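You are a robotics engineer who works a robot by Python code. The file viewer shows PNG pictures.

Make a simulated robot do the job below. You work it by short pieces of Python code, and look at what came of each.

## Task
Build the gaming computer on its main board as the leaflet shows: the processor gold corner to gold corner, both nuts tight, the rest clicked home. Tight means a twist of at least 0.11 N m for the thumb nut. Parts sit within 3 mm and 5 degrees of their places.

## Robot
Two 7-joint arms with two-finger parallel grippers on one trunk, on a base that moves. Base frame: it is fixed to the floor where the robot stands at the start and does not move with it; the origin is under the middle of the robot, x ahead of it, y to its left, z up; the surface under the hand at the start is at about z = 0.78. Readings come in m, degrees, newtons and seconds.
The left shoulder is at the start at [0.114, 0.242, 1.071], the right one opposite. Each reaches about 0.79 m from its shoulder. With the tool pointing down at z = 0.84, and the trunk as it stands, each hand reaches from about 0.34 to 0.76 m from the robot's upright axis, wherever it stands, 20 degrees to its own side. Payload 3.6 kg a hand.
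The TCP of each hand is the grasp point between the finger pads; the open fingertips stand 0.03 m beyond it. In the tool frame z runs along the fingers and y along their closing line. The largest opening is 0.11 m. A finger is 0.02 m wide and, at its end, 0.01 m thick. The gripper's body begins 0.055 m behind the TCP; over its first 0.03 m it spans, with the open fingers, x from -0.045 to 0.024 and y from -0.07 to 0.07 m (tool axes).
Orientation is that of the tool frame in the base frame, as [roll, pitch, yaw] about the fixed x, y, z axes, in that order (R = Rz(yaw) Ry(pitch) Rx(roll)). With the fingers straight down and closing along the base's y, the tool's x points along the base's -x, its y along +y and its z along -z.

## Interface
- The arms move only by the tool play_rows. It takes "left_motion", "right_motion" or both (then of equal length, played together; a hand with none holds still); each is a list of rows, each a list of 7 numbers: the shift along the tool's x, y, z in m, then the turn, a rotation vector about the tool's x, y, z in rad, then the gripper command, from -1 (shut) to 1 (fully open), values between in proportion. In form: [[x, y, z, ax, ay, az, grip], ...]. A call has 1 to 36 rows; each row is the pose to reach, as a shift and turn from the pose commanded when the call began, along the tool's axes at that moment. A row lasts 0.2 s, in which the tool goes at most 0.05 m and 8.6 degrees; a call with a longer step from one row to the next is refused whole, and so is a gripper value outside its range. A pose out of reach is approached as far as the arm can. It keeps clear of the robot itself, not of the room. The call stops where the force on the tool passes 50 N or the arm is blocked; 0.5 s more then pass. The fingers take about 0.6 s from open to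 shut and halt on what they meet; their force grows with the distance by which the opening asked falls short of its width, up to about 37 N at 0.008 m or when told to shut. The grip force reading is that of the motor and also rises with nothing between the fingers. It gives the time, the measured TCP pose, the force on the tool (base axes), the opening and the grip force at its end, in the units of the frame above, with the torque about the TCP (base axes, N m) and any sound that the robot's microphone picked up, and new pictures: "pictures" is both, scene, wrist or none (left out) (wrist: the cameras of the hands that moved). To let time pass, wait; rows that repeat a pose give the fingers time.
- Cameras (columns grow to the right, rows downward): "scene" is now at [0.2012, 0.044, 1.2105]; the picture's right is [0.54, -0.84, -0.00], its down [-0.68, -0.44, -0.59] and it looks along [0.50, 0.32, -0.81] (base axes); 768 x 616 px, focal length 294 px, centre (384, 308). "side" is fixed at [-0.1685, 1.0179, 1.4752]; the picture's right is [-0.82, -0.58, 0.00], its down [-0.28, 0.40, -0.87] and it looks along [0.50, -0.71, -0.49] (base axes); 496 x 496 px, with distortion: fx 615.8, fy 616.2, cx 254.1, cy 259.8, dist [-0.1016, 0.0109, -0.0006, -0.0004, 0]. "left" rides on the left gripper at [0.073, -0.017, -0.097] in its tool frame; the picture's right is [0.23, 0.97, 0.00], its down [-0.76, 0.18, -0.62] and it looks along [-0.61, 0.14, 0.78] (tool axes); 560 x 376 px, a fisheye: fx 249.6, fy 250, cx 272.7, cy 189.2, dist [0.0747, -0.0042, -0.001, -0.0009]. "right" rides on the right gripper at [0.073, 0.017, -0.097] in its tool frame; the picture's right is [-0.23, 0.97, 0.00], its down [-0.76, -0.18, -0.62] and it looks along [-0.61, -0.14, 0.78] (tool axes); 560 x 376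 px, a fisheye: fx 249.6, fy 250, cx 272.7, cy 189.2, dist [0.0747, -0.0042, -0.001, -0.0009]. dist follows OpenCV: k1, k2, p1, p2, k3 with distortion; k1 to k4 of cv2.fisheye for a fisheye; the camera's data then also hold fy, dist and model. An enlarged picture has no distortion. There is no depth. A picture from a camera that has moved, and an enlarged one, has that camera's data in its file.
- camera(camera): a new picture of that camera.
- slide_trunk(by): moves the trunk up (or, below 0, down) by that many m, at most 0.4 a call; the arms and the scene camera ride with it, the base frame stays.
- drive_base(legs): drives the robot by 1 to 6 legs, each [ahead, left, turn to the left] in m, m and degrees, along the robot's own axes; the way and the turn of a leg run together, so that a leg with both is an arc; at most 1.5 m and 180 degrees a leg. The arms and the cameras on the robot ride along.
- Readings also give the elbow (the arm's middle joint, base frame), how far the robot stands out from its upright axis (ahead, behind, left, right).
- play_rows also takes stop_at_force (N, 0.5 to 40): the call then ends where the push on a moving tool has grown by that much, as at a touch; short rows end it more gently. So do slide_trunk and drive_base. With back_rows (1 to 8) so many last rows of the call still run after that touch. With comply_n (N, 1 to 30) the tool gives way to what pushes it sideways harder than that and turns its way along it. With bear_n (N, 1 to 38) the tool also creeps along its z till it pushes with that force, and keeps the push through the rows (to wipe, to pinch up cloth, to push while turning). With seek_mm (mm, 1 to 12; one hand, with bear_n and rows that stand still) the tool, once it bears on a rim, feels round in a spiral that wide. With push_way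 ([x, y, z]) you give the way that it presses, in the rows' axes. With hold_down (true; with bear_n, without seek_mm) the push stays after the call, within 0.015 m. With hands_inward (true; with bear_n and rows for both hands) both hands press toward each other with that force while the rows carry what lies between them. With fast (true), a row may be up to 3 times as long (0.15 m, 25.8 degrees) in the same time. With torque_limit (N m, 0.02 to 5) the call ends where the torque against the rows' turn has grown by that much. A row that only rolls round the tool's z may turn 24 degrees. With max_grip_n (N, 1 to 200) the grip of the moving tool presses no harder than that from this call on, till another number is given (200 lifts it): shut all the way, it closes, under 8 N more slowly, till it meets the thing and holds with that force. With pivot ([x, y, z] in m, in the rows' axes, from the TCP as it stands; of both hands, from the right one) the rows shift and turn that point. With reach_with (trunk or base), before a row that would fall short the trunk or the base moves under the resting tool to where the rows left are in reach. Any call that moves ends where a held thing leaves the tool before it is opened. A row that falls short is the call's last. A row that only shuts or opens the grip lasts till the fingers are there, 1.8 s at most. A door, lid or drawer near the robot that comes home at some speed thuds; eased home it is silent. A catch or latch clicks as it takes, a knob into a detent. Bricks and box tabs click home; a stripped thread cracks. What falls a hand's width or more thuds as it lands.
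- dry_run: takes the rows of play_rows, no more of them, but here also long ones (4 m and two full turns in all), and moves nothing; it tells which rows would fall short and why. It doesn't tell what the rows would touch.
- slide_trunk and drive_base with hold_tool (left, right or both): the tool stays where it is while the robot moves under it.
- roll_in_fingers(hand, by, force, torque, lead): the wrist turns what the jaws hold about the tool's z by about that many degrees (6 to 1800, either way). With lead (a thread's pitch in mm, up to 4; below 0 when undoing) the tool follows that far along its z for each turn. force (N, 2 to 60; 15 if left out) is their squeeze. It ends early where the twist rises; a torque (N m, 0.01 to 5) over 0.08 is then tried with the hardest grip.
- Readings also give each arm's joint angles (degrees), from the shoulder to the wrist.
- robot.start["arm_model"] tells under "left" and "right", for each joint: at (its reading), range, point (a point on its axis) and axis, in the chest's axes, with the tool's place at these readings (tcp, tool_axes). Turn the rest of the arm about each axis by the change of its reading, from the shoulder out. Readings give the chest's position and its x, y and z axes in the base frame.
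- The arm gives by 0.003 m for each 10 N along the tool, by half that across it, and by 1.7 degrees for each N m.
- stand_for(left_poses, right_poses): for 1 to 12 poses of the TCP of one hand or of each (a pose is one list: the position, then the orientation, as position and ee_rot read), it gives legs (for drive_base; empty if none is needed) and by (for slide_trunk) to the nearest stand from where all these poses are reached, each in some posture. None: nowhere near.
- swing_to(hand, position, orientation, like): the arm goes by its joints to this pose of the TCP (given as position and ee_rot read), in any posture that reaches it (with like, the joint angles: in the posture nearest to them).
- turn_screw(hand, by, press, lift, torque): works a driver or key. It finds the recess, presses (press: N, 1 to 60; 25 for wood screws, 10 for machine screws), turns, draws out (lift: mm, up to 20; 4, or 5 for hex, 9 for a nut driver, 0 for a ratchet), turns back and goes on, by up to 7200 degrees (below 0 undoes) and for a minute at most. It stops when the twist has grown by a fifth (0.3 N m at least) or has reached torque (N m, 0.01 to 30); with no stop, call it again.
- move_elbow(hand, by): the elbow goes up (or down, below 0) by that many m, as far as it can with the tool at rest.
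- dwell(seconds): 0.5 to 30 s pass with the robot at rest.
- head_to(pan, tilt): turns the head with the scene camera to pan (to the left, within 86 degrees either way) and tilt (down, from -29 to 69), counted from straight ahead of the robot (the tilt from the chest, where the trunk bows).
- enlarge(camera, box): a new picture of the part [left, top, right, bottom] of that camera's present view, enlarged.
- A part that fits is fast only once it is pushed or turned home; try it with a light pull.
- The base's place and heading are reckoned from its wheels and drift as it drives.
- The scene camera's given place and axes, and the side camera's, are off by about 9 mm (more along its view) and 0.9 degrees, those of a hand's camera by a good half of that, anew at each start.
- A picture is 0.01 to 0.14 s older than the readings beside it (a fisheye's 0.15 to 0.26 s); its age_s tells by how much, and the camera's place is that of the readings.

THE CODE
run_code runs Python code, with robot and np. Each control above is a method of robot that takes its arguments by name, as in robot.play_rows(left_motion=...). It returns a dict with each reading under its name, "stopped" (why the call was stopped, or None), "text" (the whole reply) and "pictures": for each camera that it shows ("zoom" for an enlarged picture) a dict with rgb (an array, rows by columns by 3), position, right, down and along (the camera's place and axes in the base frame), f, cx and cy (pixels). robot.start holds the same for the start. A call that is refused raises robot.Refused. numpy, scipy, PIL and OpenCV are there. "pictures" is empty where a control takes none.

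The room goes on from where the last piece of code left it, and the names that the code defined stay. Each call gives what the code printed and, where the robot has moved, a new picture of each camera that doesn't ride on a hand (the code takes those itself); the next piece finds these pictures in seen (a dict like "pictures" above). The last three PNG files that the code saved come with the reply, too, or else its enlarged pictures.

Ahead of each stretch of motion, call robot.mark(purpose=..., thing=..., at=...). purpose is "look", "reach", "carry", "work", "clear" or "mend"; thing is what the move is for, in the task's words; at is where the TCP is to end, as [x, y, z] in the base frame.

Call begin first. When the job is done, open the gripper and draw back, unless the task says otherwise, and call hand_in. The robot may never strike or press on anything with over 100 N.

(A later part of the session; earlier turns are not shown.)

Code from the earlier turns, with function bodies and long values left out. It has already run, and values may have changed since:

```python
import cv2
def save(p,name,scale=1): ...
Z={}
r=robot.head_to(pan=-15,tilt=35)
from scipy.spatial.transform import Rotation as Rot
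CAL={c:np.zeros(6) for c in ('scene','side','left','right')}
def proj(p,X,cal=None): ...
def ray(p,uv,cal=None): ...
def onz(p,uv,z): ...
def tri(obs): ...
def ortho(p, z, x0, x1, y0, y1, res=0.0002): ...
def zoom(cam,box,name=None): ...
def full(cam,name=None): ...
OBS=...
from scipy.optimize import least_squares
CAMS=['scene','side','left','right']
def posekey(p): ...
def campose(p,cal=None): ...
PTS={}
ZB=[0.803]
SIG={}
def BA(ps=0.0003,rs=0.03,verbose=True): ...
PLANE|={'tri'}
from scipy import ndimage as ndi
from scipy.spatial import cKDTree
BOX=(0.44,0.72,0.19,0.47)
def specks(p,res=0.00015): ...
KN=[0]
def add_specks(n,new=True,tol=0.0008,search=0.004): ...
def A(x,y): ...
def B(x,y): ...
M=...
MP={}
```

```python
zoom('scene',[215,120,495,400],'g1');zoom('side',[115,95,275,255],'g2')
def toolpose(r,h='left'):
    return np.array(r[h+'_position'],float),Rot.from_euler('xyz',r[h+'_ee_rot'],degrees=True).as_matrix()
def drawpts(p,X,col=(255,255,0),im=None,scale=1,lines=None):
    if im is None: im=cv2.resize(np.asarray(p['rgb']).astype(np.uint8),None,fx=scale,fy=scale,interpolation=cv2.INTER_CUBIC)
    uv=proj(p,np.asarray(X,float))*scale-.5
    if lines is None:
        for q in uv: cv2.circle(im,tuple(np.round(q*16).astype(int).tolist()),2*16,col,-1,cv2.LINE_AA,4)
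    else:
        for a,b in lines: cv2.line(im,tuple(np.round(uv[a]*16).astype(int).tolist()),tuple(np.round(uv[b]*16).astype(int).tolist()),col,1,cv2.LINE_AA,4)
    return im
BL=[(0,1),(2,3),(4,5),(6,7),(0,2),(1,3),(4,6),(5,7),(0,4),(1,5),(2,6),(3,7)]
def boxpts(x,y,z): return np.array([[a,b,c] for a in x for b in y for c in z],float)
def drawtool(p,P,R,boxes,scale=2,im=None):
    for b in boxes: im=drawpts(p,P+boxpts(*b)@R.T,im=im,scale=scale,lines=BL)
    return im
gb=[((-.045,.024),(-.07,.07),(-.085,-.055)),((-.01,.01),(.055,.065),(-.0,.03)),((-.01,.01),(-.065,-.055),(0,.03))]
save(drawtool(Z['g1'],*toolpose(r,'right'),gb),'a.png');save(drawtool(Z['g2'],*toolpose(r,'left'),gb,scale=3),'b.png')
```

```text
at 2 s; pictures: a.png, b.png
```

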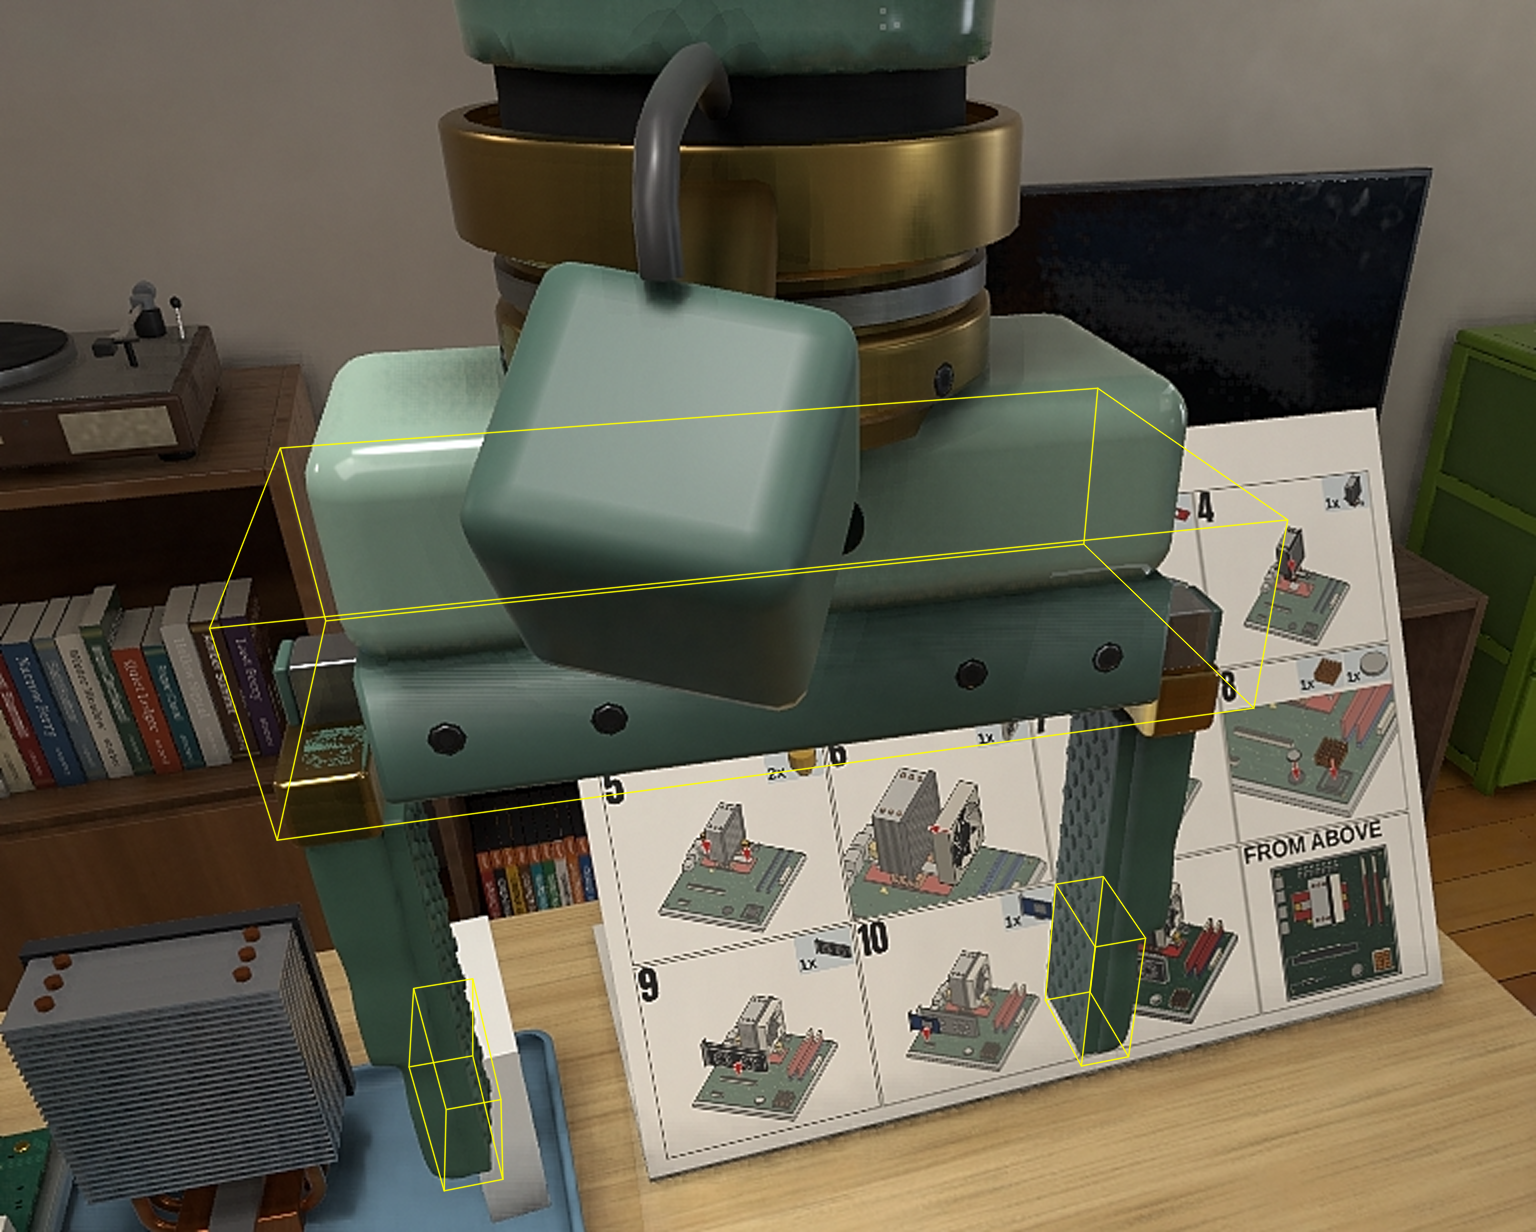

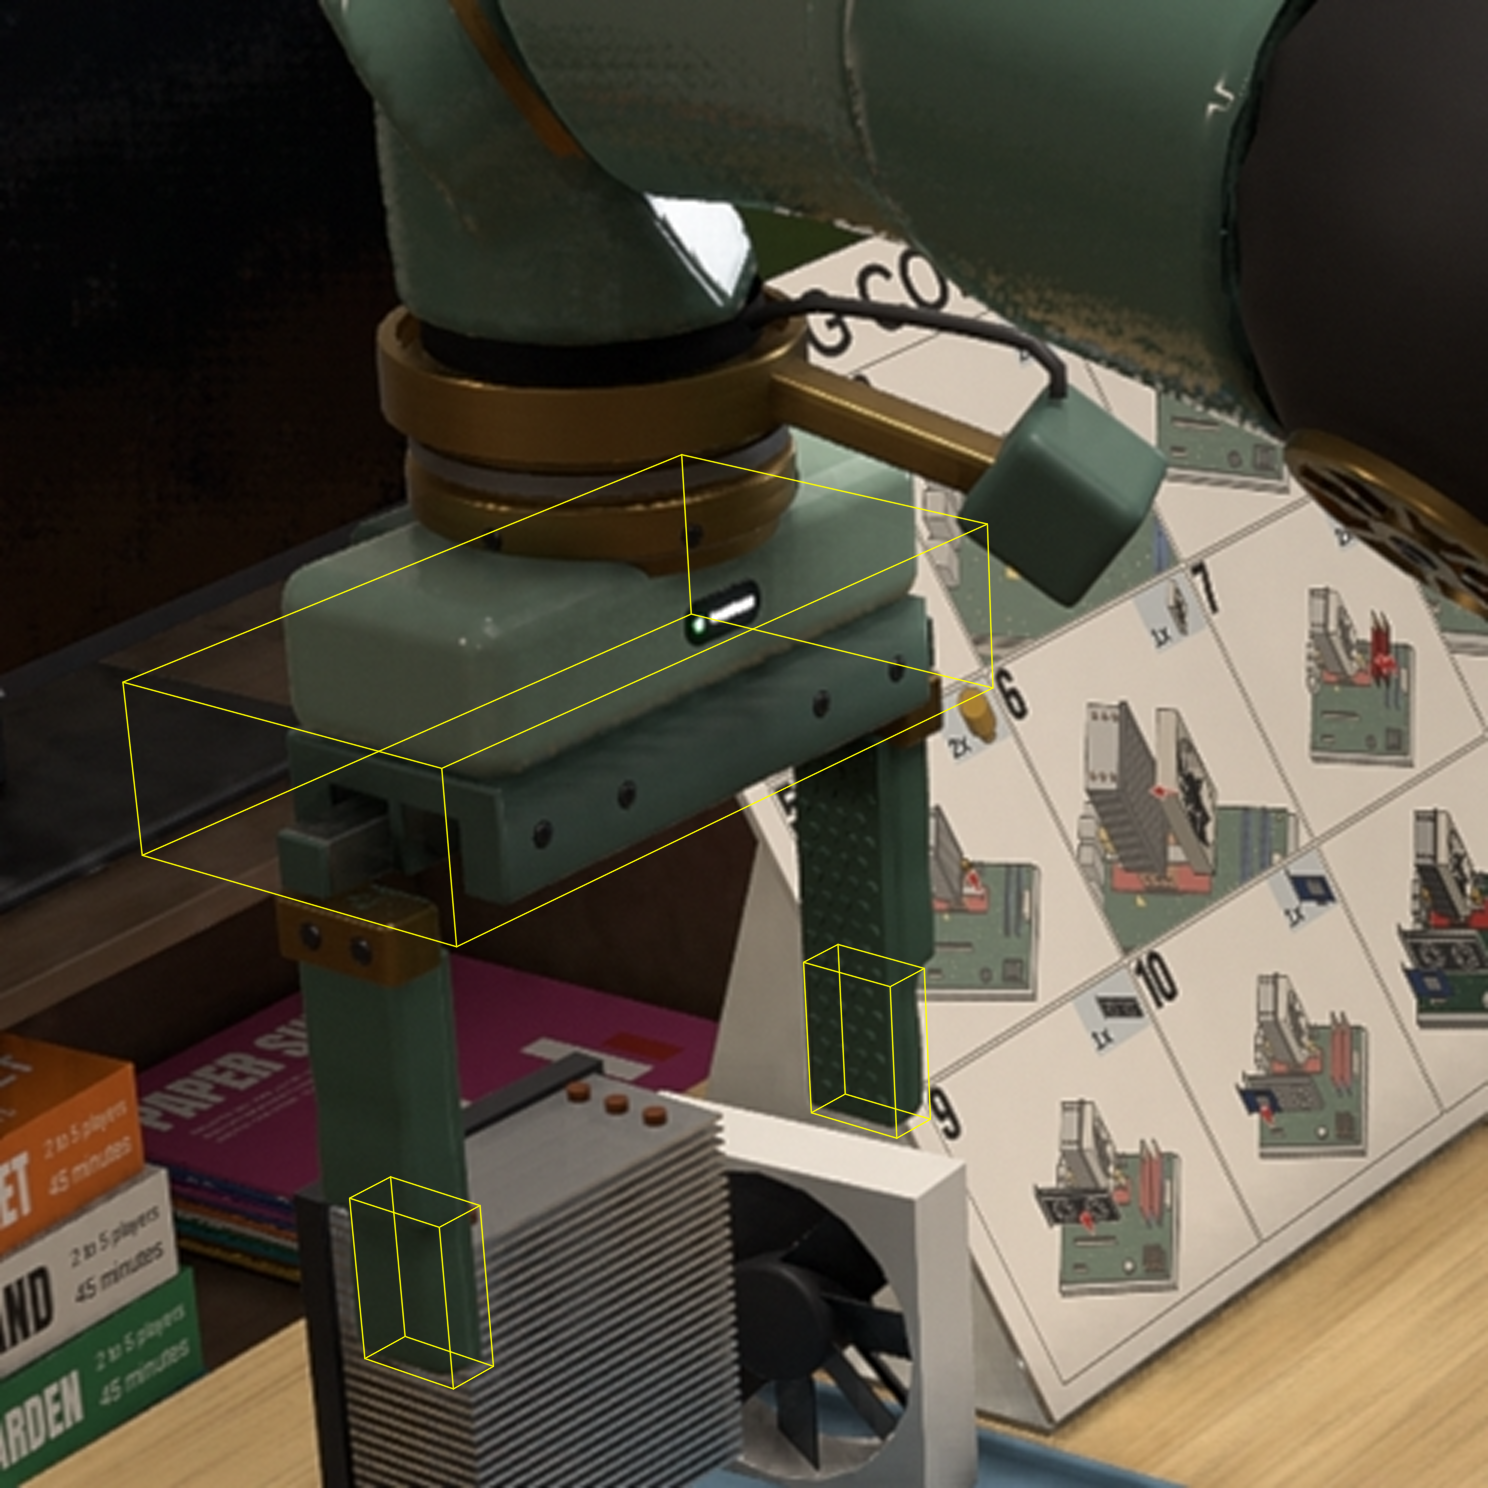

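```python
from scipy.spatial.transform import Slerp
R_DOWN=np.diag([-1.,1.,-1.])
def Rz(a): return Rot.from_euler('z',a,degrees=True).as_matrix()
def ori(yaw,tilt=0):
    # yaw about base z (0: camera toward the robot). tilt>0 leans the wrist toward the camera side
    return Rz(yaw)@Rot.from_euler('y',-tilt,degrees=True).as_matrix()@R_DOWN
def gcmd(w): return float(np.clip(w/0.055-1,-1,1))
CMD={h:toolpose(r,h) for h in ('left','right')};GR={'left':1.0,'right':1.0}
LAST={'r':r};LOG=[]
def path(h,wps,v=0.04,w=7.5,rnd=0.03,ease=True,n=None,gspan=(0,1)):
    P0,R0=CMD[h];Ps=[P0];Rs=[R0];Gs=[GR[h]]
    for wp in wps:
        Ps.append(np.array(wp[0],float));Rs.append(Rs[-1] if len(wp)<2 or wp[1] is None else wp[1]);Gs.append(Gs[-1] if len(wp)<3 or wp[2] is None else wp[2])
    Ps=np.array(Ps);Q=Rot.from_matrix(np.array(Rs))
    c=[max(np.linalg.norm(Ps[i+1]-Ps[i])/v,np.degrees((Q[i].inv()*Q[i+1]).magnitude())/w,1e-6) for i in range(len(Ps)-1)]
    s=np.r_[0,np.cumsum(c)];sl=Slerp(s,Q)
    def pos(t): return np.array([np.interp(t,s,Ps[:,k]) for k in range(3)])
    def posr(t):
        for i in range(1,len(s)-1):
            l0=np.linalg.norm(Ps[i]-Ps[i-1]);l1=np.linalg.norm(Ps[i+1]-Ps[i])
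            if l0<1e-6 or l1<1e-6: continue
            a=c[i-1]*min(rnd/l0,0.45);b=c[i]*min(rnd/l1,0.45)
            if s[i]-a<t<s[i]+b:
                k=(t-(s[i]-a))/a*0.5 if t<s[i] else 0.5+(t-s[i])/b*0.5
                return (1-k)**2*pos(s[i]-a)+2*k*(1-k)*Ps[i]+k*k*pos(s[i]+b)
        return pos(t)
    N=n or max(1,int(np.ceil(s[-1]+(2 if ease and s[-1]>1.5 else 0))))
    if ease and N>=4:
        wv=np.ones(N);wv[0]=wv[-1]=0.3;wv[1]=wv[-2]=0.7
    else: wv=np.ones(N)
    ts=np.cumsum(wv)/wv.sum()*s[-1];ts[-1]=s[-1];rows=[]
    for t in ts:
        t=min(t,s[-1]);P=posr(t);R=sl(t).as_matrix()
        rows.append(list(R0.T@(P-P0))+list(Rot.from_matrix(R0.T@R).as_rotvec())+[float(np.interp(t,s,Gs))])
    return [[float(x) for x in row] for row in rows]
def brief(r,h='left'):
    print('t',r['time_s'],'stop:',r['stopped'],'| pos',r[h+'_position'],'rot',r[h+'_ee_rot'],'F',r[h+'_contact_force'],'T',r[h+'_wrist_torque'],'w',r[h+'_gripper_width'],'gf',r[h+'_grip_force'],'q',r[h+'_joint angles'])
    std=('time_s','left_','right_','trunk','robot x','stands','chest','head')
    ex=[l for l in r['text'].split('\n') if l and not l.startswith(std)]
    ex+=[f'{k}: {v}' for k,v in r.items() if k.startswith(h+'_') and k[len(h)+1:] not in('position','ee_rot','contact_force','wrist_torque','gripper_width','grip_force','joint angles','elbow')]
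    if ex: print('   ',' / '.join(ex))
def play(h,rows,quiet=False,**kw):
    r=robot.play_rows(**{h+'_motion':rows},**kw);P0,R0=CMD[h];l=rows[-1]
    if r['stopped'] or any(k in kw for k in ('bear_n','comply_n','pivot')): CMD[h]=toolpose(r,h)
    else: CMD[h]=(P0+R0@np.array(l[:3]),R0@Rot.from_rotvec(l[3:6]).as_matrix())
    GR[h]=l[6];LAST['r']=r;LOG.append((h,rows,kw,{k:v for k,v in r.items() if k!='pictures'}))
    if not quiet:
        brief(r,h);P,R=toolpose(r,h);print('    meas-cmd mm',np.round((P-CMD[h][0])*1000,1),'deg',np.round(np.degrees(Rot.from_matrix(R@CMD[h][1].T).as_rotvec()),2))
    return r
def dry(h,rows): print(robot.dry_run(**{h+'_motion':rows})['text'])
rows=path('right',[((0.33,-0.36,1.02),ori(-20))])
print(len(rows));dry('right',rows)
```

```text
10
every row is in reach
at 2 s; pictures: scene, side
```

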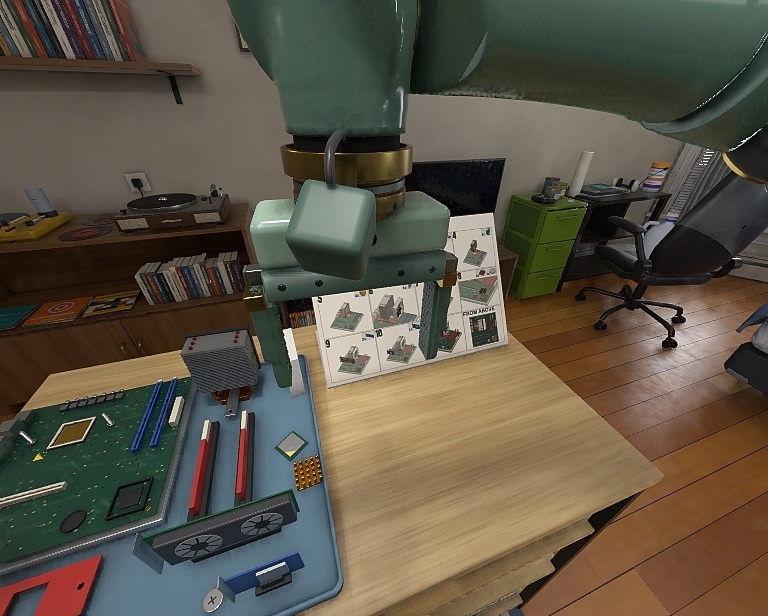

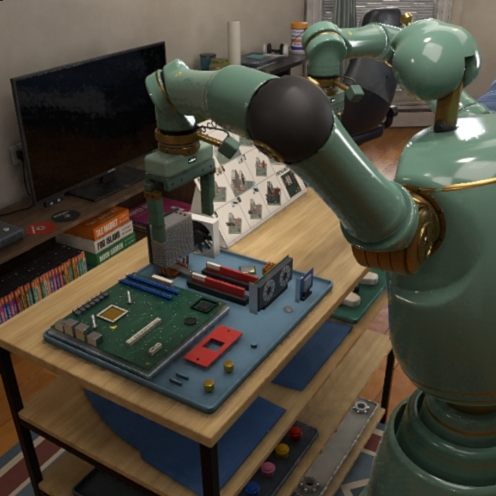

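```python
robot.mark(purpose='clear',thing='leaflet',at=[0.33,-0.36,1.02])
r=play('right',rows);brief(r,'left')
zoom('scene',[305,210,515,390],'leaf')
zoom('scene',[320,225,450,300],'leaf2')
zoom('scene',[370,255,490,345],'leaf3')
```

```text
t 4.7 stop: None | pos [0.3306, -0.3604, 1.0171] rot [-180.0, -0.1, 160.3] F [0.3, -1.0, -0.4] T [-0.02, -0.02, -0.02] w 0.1101 gf 0.1 q [148.8, 88.4, -102.0, 136.0, -121.7, 143.1, -164.5]
    right joints allow a turn about the tool's z of: [330.0, 0.0]
    meas-cmd mm [ 0.6 -0.4 -2.9] deg [0.03 0.09 0.3 ]
t 4.7 stop: None | pos [0.4276, 0.3465, 1.078] rot [180.0, 0.0, -179.9] F [-0.4, 0.0, 0.4] T [0.01, -0.01, 0.0] w 0.1099 gf 0.1 q [10.2, 134.2, 16.0, 112.4, 163.3, -96.8, 56.6]
    right joints allow a turn about the tool's z of: [330.0, 0.0]
at 5 s; pictures: scene, side, 042_zoom.png, 043_zoom.png, 044_zoom.png
```

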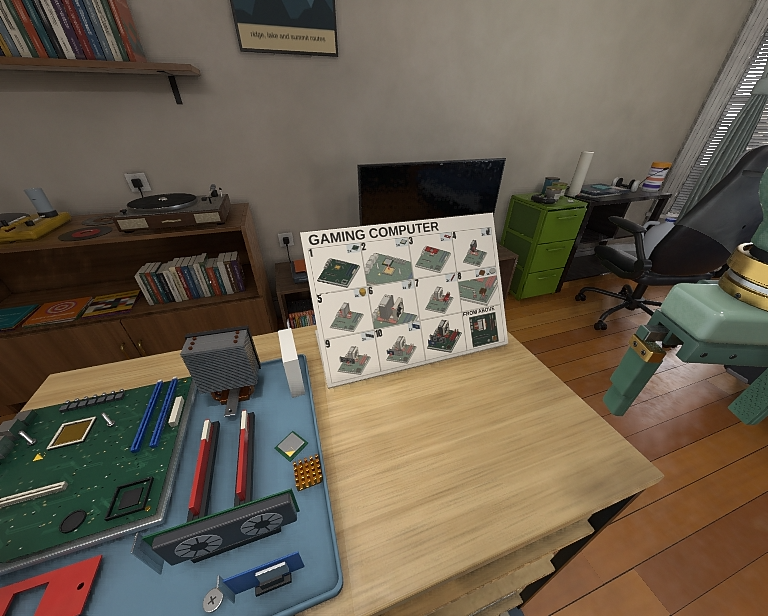

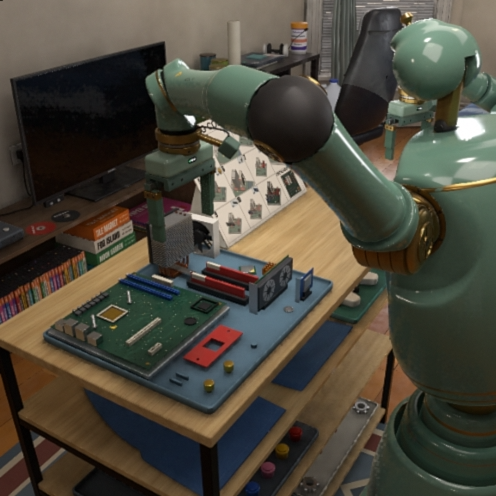

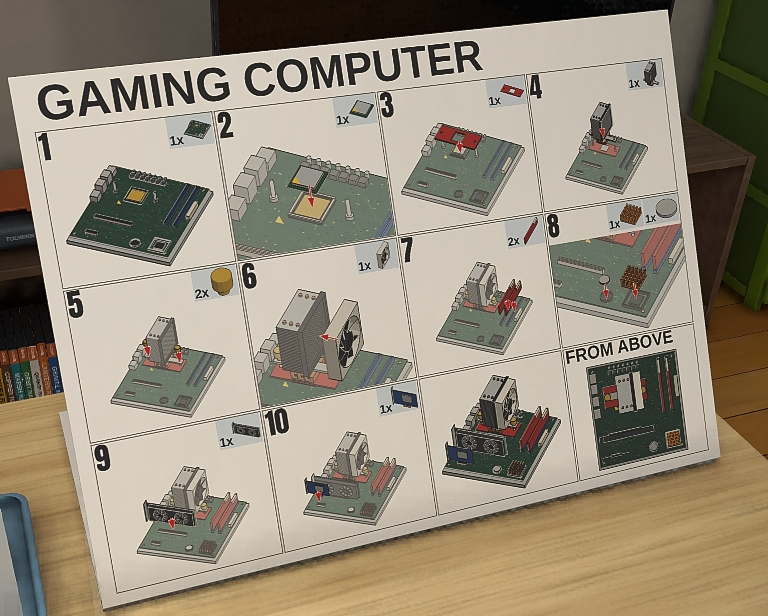

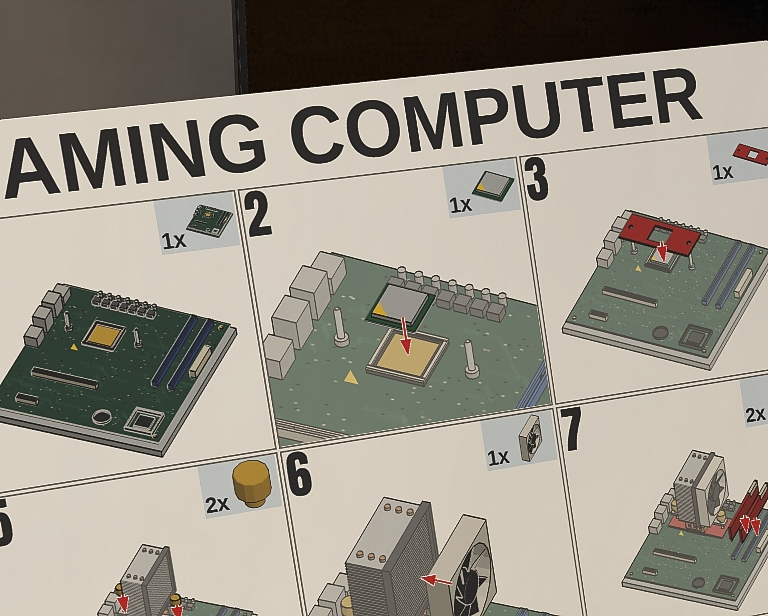

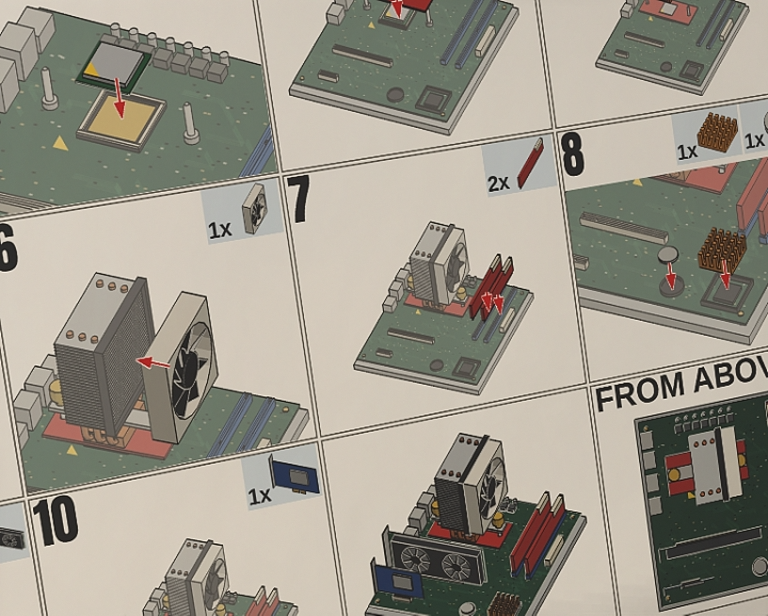

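```python
zoom('scene',[365,280,420,330],'leaf6');zoom('scene',[420,305,505,358],'leafF');zoom('scene',[250,315,330,400],'h4');zoom('scene',[255,420,335,495],'h5');zoom('scene',[190,540,320,616],'h6');zoom('scene',[170,405,290,530],'h7')
save(Z['leaf6']['rgb'][100:520,140:640],'a.png',2.5);save(Z['leafF']['rgb'][130:490,120:660],'b.png',3)
save(np.vstack([np.hstack([Z[k]['rgb'] for k in ('h4','h5')]),np.hstack([Z[k]['rgb'] for k in ('h6','h7')])]),'c.png')
```

```text
at 5 s; pictures: a.png, b.png, c.png
```

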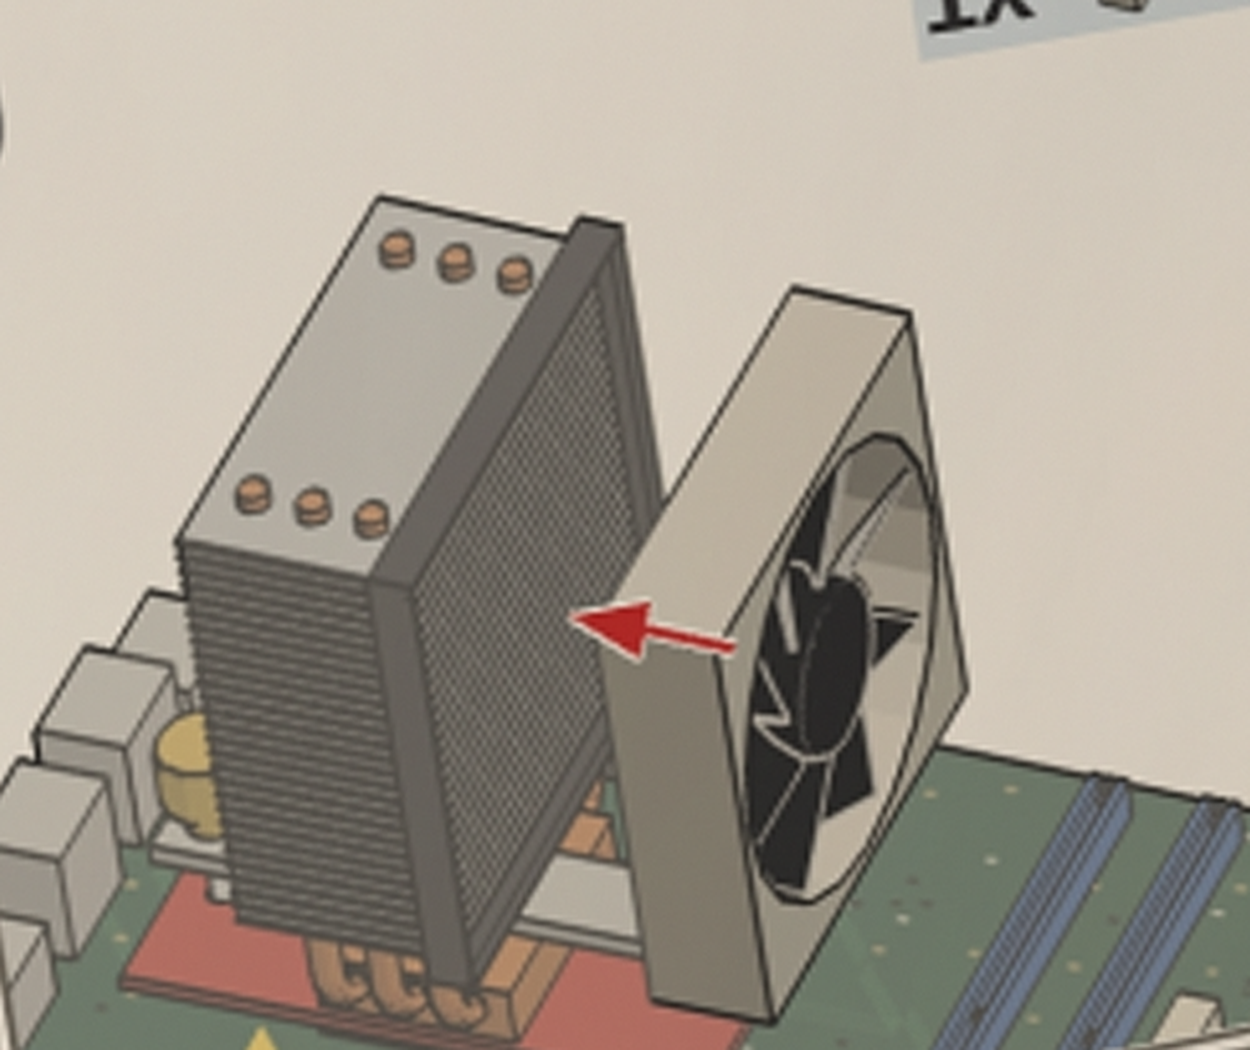

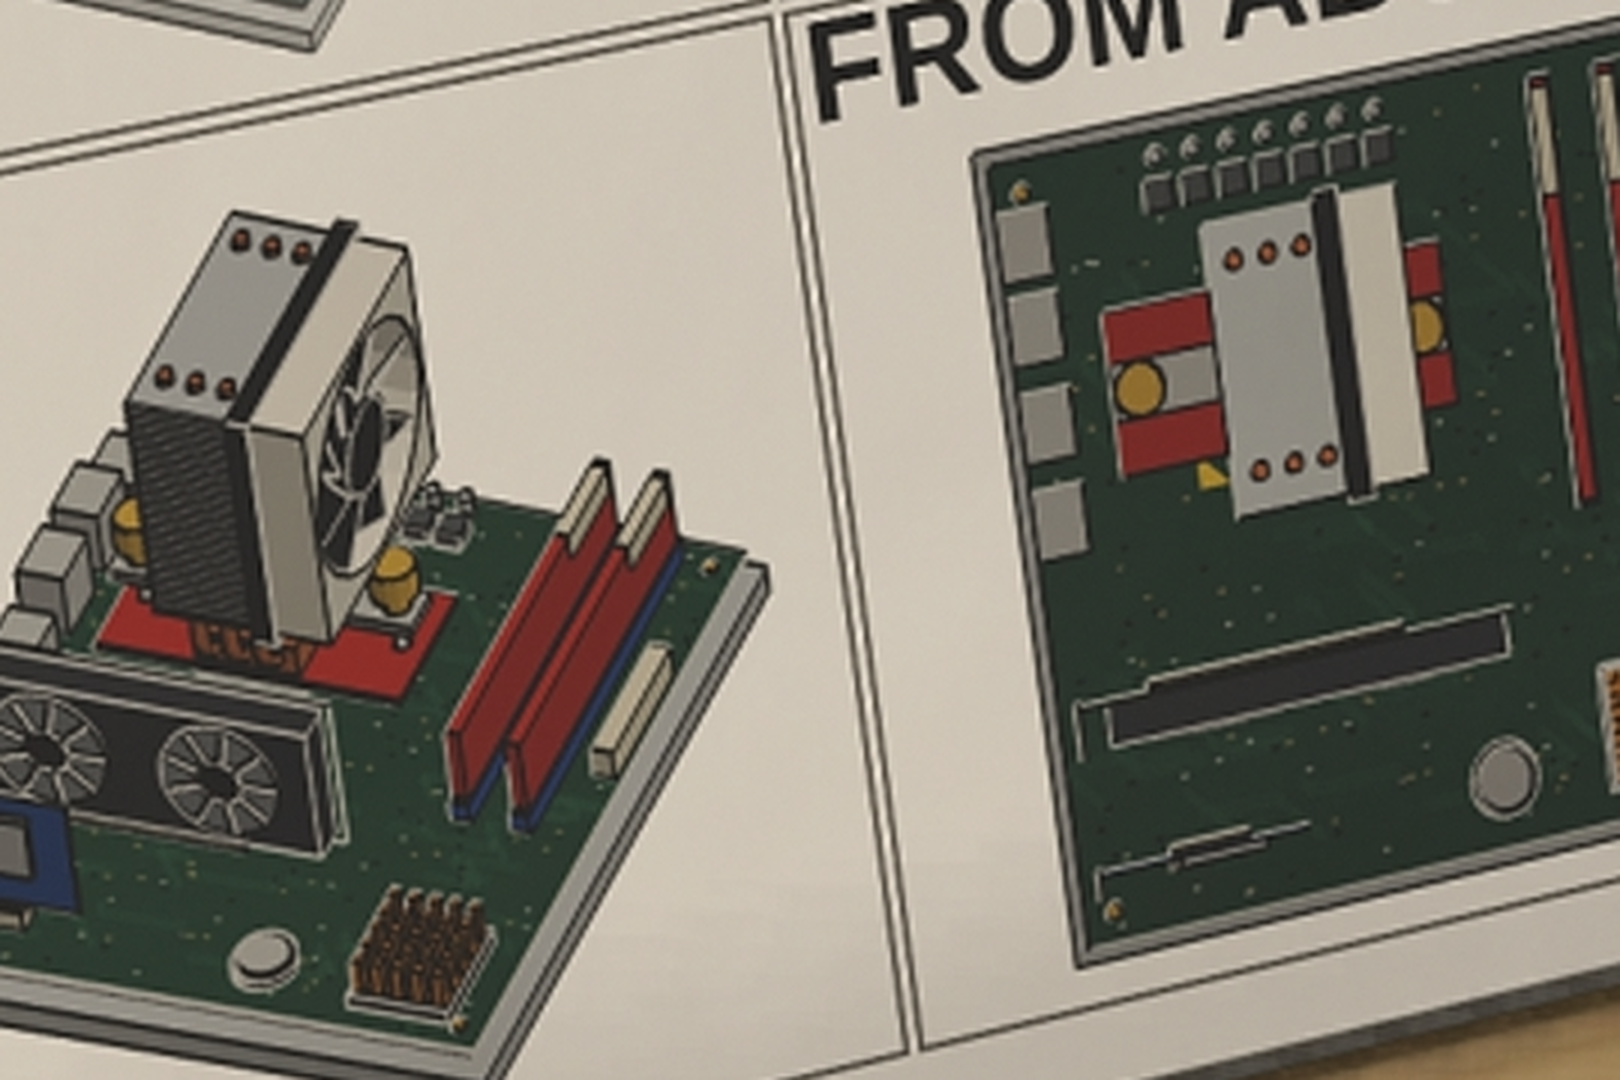

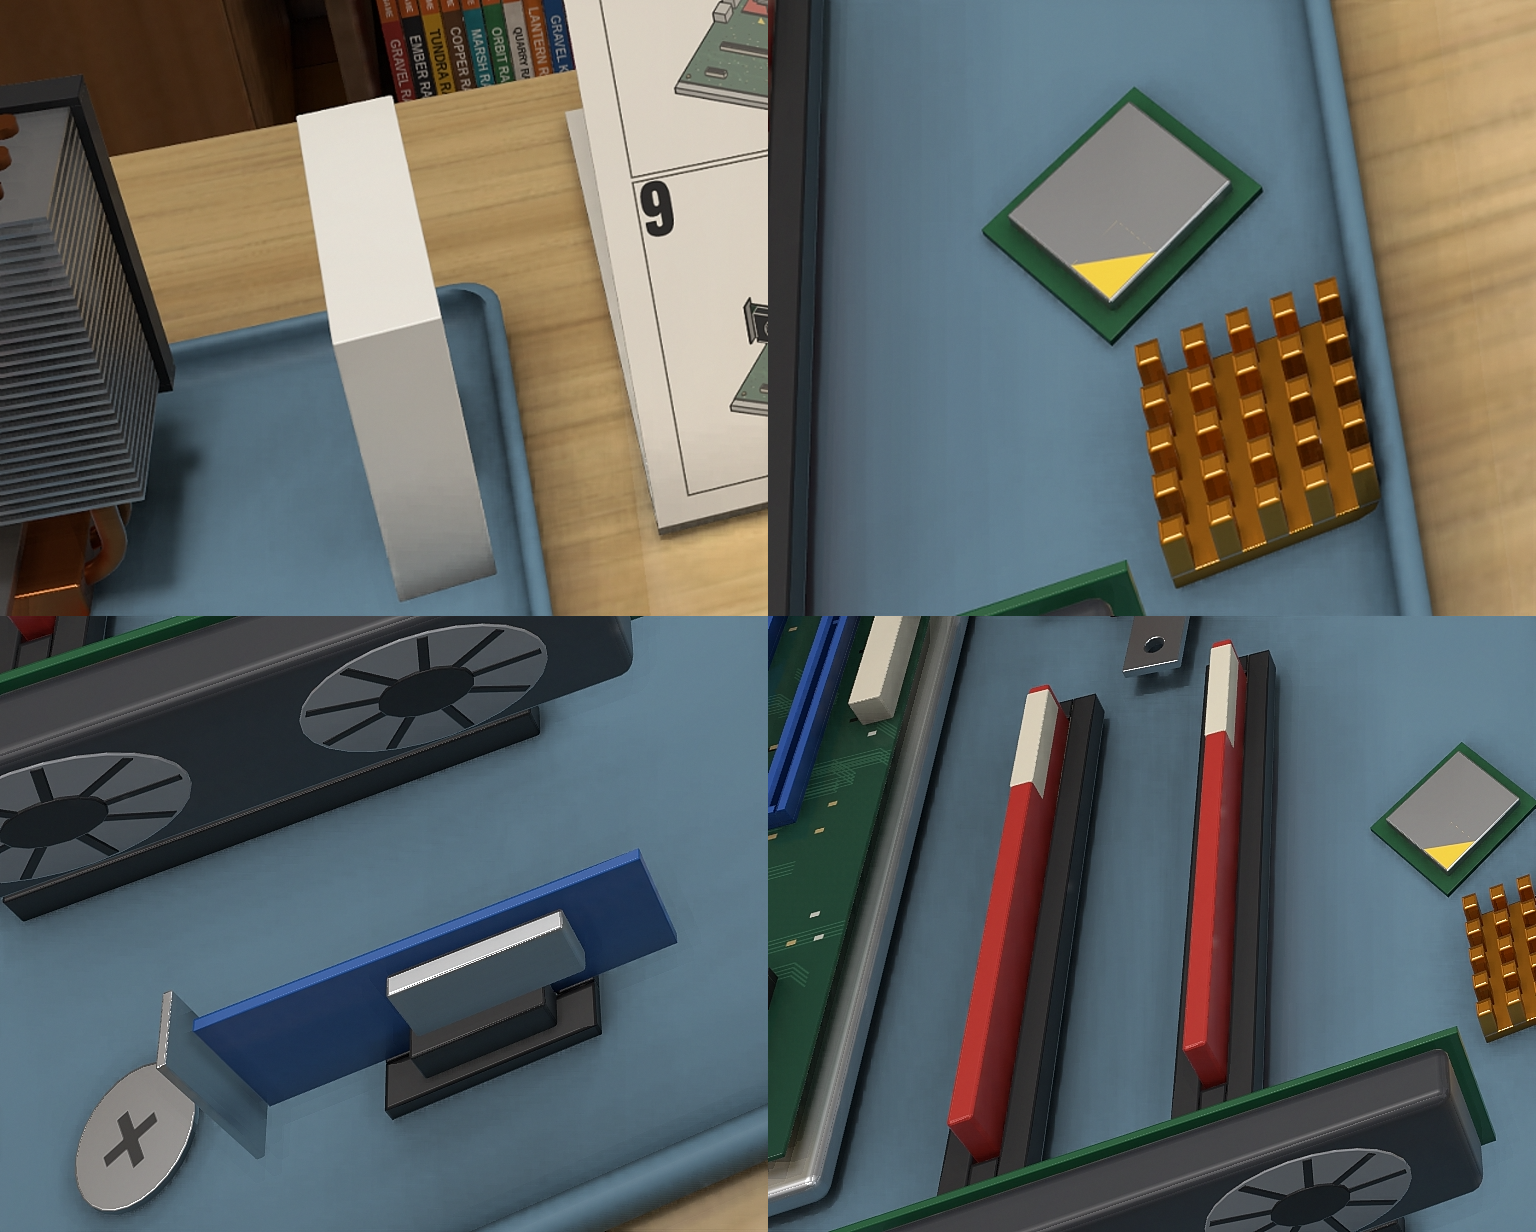

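```python
def gradimg(p):
    if '_g' not in p: p['_g']=cv2.GaussianBlur(np.asarray(p['rgb']).astype(np.float32),(0,0),0.7)
    return p['_g']
def samp(im,uv):
    uv=(uv-.5).astype(np.float32);return cv2.remap(im,uv[...,0],uv[...,1],cv2.INTER_LINEAR,borderMode=cv2.BORDER_REPLICATE)
def edgefit(model,x0,pics,free=None,ranges=(5,3,2,1.5),ns=14,verbose=True,prior=None,thr=4):
    # model(x,name)-> list of (A,B) 3D segments to be used in that picture
    x=np.array(x0,float);free=list(range(len(x))) if free is None else list(free);x00=x.copy()
    tt=(np.arange(ns)+.5)/ns
    def pts(x,n):
        E=np.array(model(x,n),float);return (E[:,None,0]*(1-tt)[None,:,None]+E[:,None,1]*tt[None,:,None]).reshape(-1,3),np.repeat(E[:,1]-E[:,0],ns,0)
    for rg in ranges:
        data=[]
        for n in pics:
            p=Z[n];X,D=pts(x,n);uv=proj(p,X);t=proj(p,X+D*1e-3)-uv;t/=np.linalg.norm(t,axis=1)[:,None];nr=np.c_[-t[:,1],t[:,0]]
            o=np.arange(-rg-.5,rg+.51,0.25);pr=0
            for k in(-1.5,0,1.5): pr=pr+samp(gradimg(p),uv[:,None]+k*t[:,None]+o[None,:,None]*nr[:,None])/3
            g=np.linalg.norm(pr[:,4:]-pr[:,:-4],axis=2);oo=o[2:-2];j=g.argmax(1);H,W=p['rgb'].shape[:2]
            ok=(j>0)&(j<len(oo)-1)&(g.max(1)>thr)&(uv[:,0]>4)&(uv[:,1]>4)&(uv[:,0]<W-4)&(uv[:,1]<H-4)
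            jj=np.clip(j,1,len(oo)-2);i=np.arange(len(j));a,b,c=g[i,jj-1],g[i,jj],g[i,jj+1]
            off=oo[jj]+0.25*np.clip(0.5*(a-c)/(a-2*b+c-1e-9),-1,1)
            data.append((n,ok,uv+off[:,None]*nr,nr))
        def res(y,split=False):
            xx=x.copy();xx[free]=y;out=[(((proj(Z[n],pts(xx,n)[0])-q)*nr).sum(1))[ok] for n,ok,q,nr in data]
            if split: return out
            if prior: out.append(np.array([(xx[k]-x00[k])/s for k,s in prior.items()]))
            return np.concatenate(out)
        s=least_squares(res,x[free],loss='cauchy',f_scale=max(0.5,rg/4),x_scale='jac');x[free]=s.x
    if verbose: print('fit',np.round(x,5),{n:(int(ok.sum()),round(float(np.median(np.abs(e))),2)) for (n,ok,_,_),e in zip(data,res(x[free],True)) if len(e)})
    return x
def rect(cx,cy,z,yaw,a,b,m=0.08):
    R=Rz(yaw);c=[np.array([cx,cy,z])+R@np.array([i*a/2,j*b/2,0]) for i,j in((1,-1),(1,1),(-1,1),(-1,-1))]
    return [(c[i]+(c[(i+1)%4]-c[i])*m,c[(i+1)%4]-(c[(i+1)%4]-c[i])*m) for i in range(4)]  # +x,+y,-x,-y sides
def circ(cx,cy,z,r,n=16,a0=0,a1=360):
    an=np.radians(np.linspace(a0,a1,n+1));k=1/(1-(an[1]-an[0])**2/12);c=np.c_[cx+r*k*np.cos(an),cy+r*k*np.sin(an),np.full(n+1,z)]
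    return [(c[i],c[i+1]) for i in range(n)]
def show(pics,edges,name='a.png',size=600,pad=0.25,cols=3,col=(255,0,255)):
    ims=[]
    for n in pics:
        p=Z[n];E=np.array(edges(n) if callable(edges) else edges,float).reshape(-1,3);uv=proj(p,E)
        c=(uv.max(0)+uv.min(0))/2;h=(uv.max(0)-uv.min(0)).max()*(1+pad)/2;s=size/(2*h)
        Mx=np.array([[s,0,size/2-c[0]*s+(s-1)/2],[0,s,size/2-c[1]*s+(s-1)/2]])
        im=cv2.warpAffine(np.asarray(p['rgb']).astype(np.uint8),Mx,(size,size),flags=cv2.INTER_CUBIC)
        q=(uv-c)*s+size/2-.5
        for i in range(0,len(q),2): cv2.line(im,tuple(np.round(q[i]*16).astype(int).tolist()),tuple(np.round(q[i+1]*16).astype(int).tolist()),col,1,cv2.LINE_AA,4)
        cv2.putText(im,n,(5,20),0,0.7,(255,255,0),2);ims.append(im)
    cols=min(cols,len(ims))
    while len(ims)%cols: ims.append(np.zeros_like(ims[0]))
    save(np.vstack([np.hstack(ims[i:i+cols]) for i in range(0,len(ims),cols)]),name)
for k,o in {'far':{'h5':(366,87),'b3':(597,93),'Rb':(206,466)},'left':{'h5':(215,230),'b3':(501,101),'Rb':(293,381)},'near':{'h5':(345,341),'b3':(532,186),'Rb':(213,312)},'right':{'h5':(495,187),'b3':(630,176),'Rb':(127,402)},
 'lfar':{'h5':(363,102),'s5':A(4,248),'Le':(333,463)},'lleft':{'h5':(240,216),'b3':(517,100),'Le':(386,420)},'lnear':{'h5':(343,302),'b3':(540,171),'Le':(300,328)},'lright':{'h5':(463,182),'b3':(622,163),'Le':(236,373)}}.items():
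    X,e=tri([(Z[n],uv) for n,uv in o.items()]);print(k,X,np.round(e*1000,1))
```

```text
far [0.5483 0.0378 0.794 ] [0.2 0.2 0.2]
left [0.5255 0.0667 0.7928] [0.4 0.5 0.3]
near [0.4976 0.0429 0.7915] [0.3 0.3 0.2]
right [0.5213 0.0145 0.7914] [0.4 0.2 0.2]
lfar [0.5448 0.0388 0.7945] [0.5 1.1 1.4]
lleft [0.5254 0.0616 0.7964] [0.7 1.  0.5]
lnear [0.5031 0.0427 0.7948] [0.4 0.4 0.1]
lright [0.5216 0.0195 0.7951] [0.2 0.5 0.6]
at 5 s; pictures: none, as the robot has not moved
```

```python
for k in ('cap_nr','cap_fr','bar_h','fan_t_nr','fan_t_fr','fan_b_nl','fan_b_nr','pl_nl','pl_fl','pl_nr','pl_fr','gpu_br_t1','gpu_br_t2','wf_br_t1','wf_br_t2','gpu_pcb_tr'):
    OBS[k]=dict(M[k]);SIG[k]=1.0
keys=BA(verbose=False)
for c in CAMS: print(c,CAL[c][:3]*1000,np.degrees(CAL[c][3:]))
print(ZB)
mcpu=lambda x,n: rect(x[0],x[1],x[2],x[3],x[4],x[4])+rect(x[0],x[1],x[5],x[3],x[6],x[6])
cpu=edgefit(mcpu,[0.523,0.0405,0.7922,40,0.0375,0.7952,0.030],['h5','b3','Le','Rb'],ranges=(8,5,3,2))
show(['h5','b3','Le','Rb','s5','s7'],mcpu(cpu,0))
msock=lambda x,n: rect(x[0],x[1],x[2],x[3],x[4],x[4])+rect(x[0],x[1],x[2],x[3],x[5],x[5])
sock=edgefit(msock,[0.6165,0.3643,ZB[0]+.005,3.26,0.0445,0.038],['La','b1','h3','s6'],ranges=(6,4,3,2))
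show(['La','b1','h3','s6'],msock(sock,0),'b.png',cols=2,size=700)
```

```text
scene [4.1649 2.2072 3.5598] [ 1.031   0.4165 -0.0176]
side [  7.0758  -1.7615 -13.307 ] [0.6576 0.3266 0.5905]
left [-1.3704 -0.4724  3.4215] [ 0.3602 -0.3959 -0.0665]
right [-1.8975  0.741  -7.0709] [ 0.5932 -0.4943 -0.3291]
[np.float64(0.8138924410826875)]
fit [ 0.5241  0.0406  0.7905 39.5626  0.0381  0.7947  0.0296] {'h5': (96, 0.28), 'b3': (112, 0.23), 'Le': (112, 0.49), 'Rb': (112, 0.41)}
fit [0.6171 0.3646 0.8186 3.3222 0.044  0.0379] {'La': (112, 0.32), 'b1': (112, 0.45), 'h3': (112, 0.45), 's6': (112, 0.7)}
at 5 s; pictures: a.png, b.png
```

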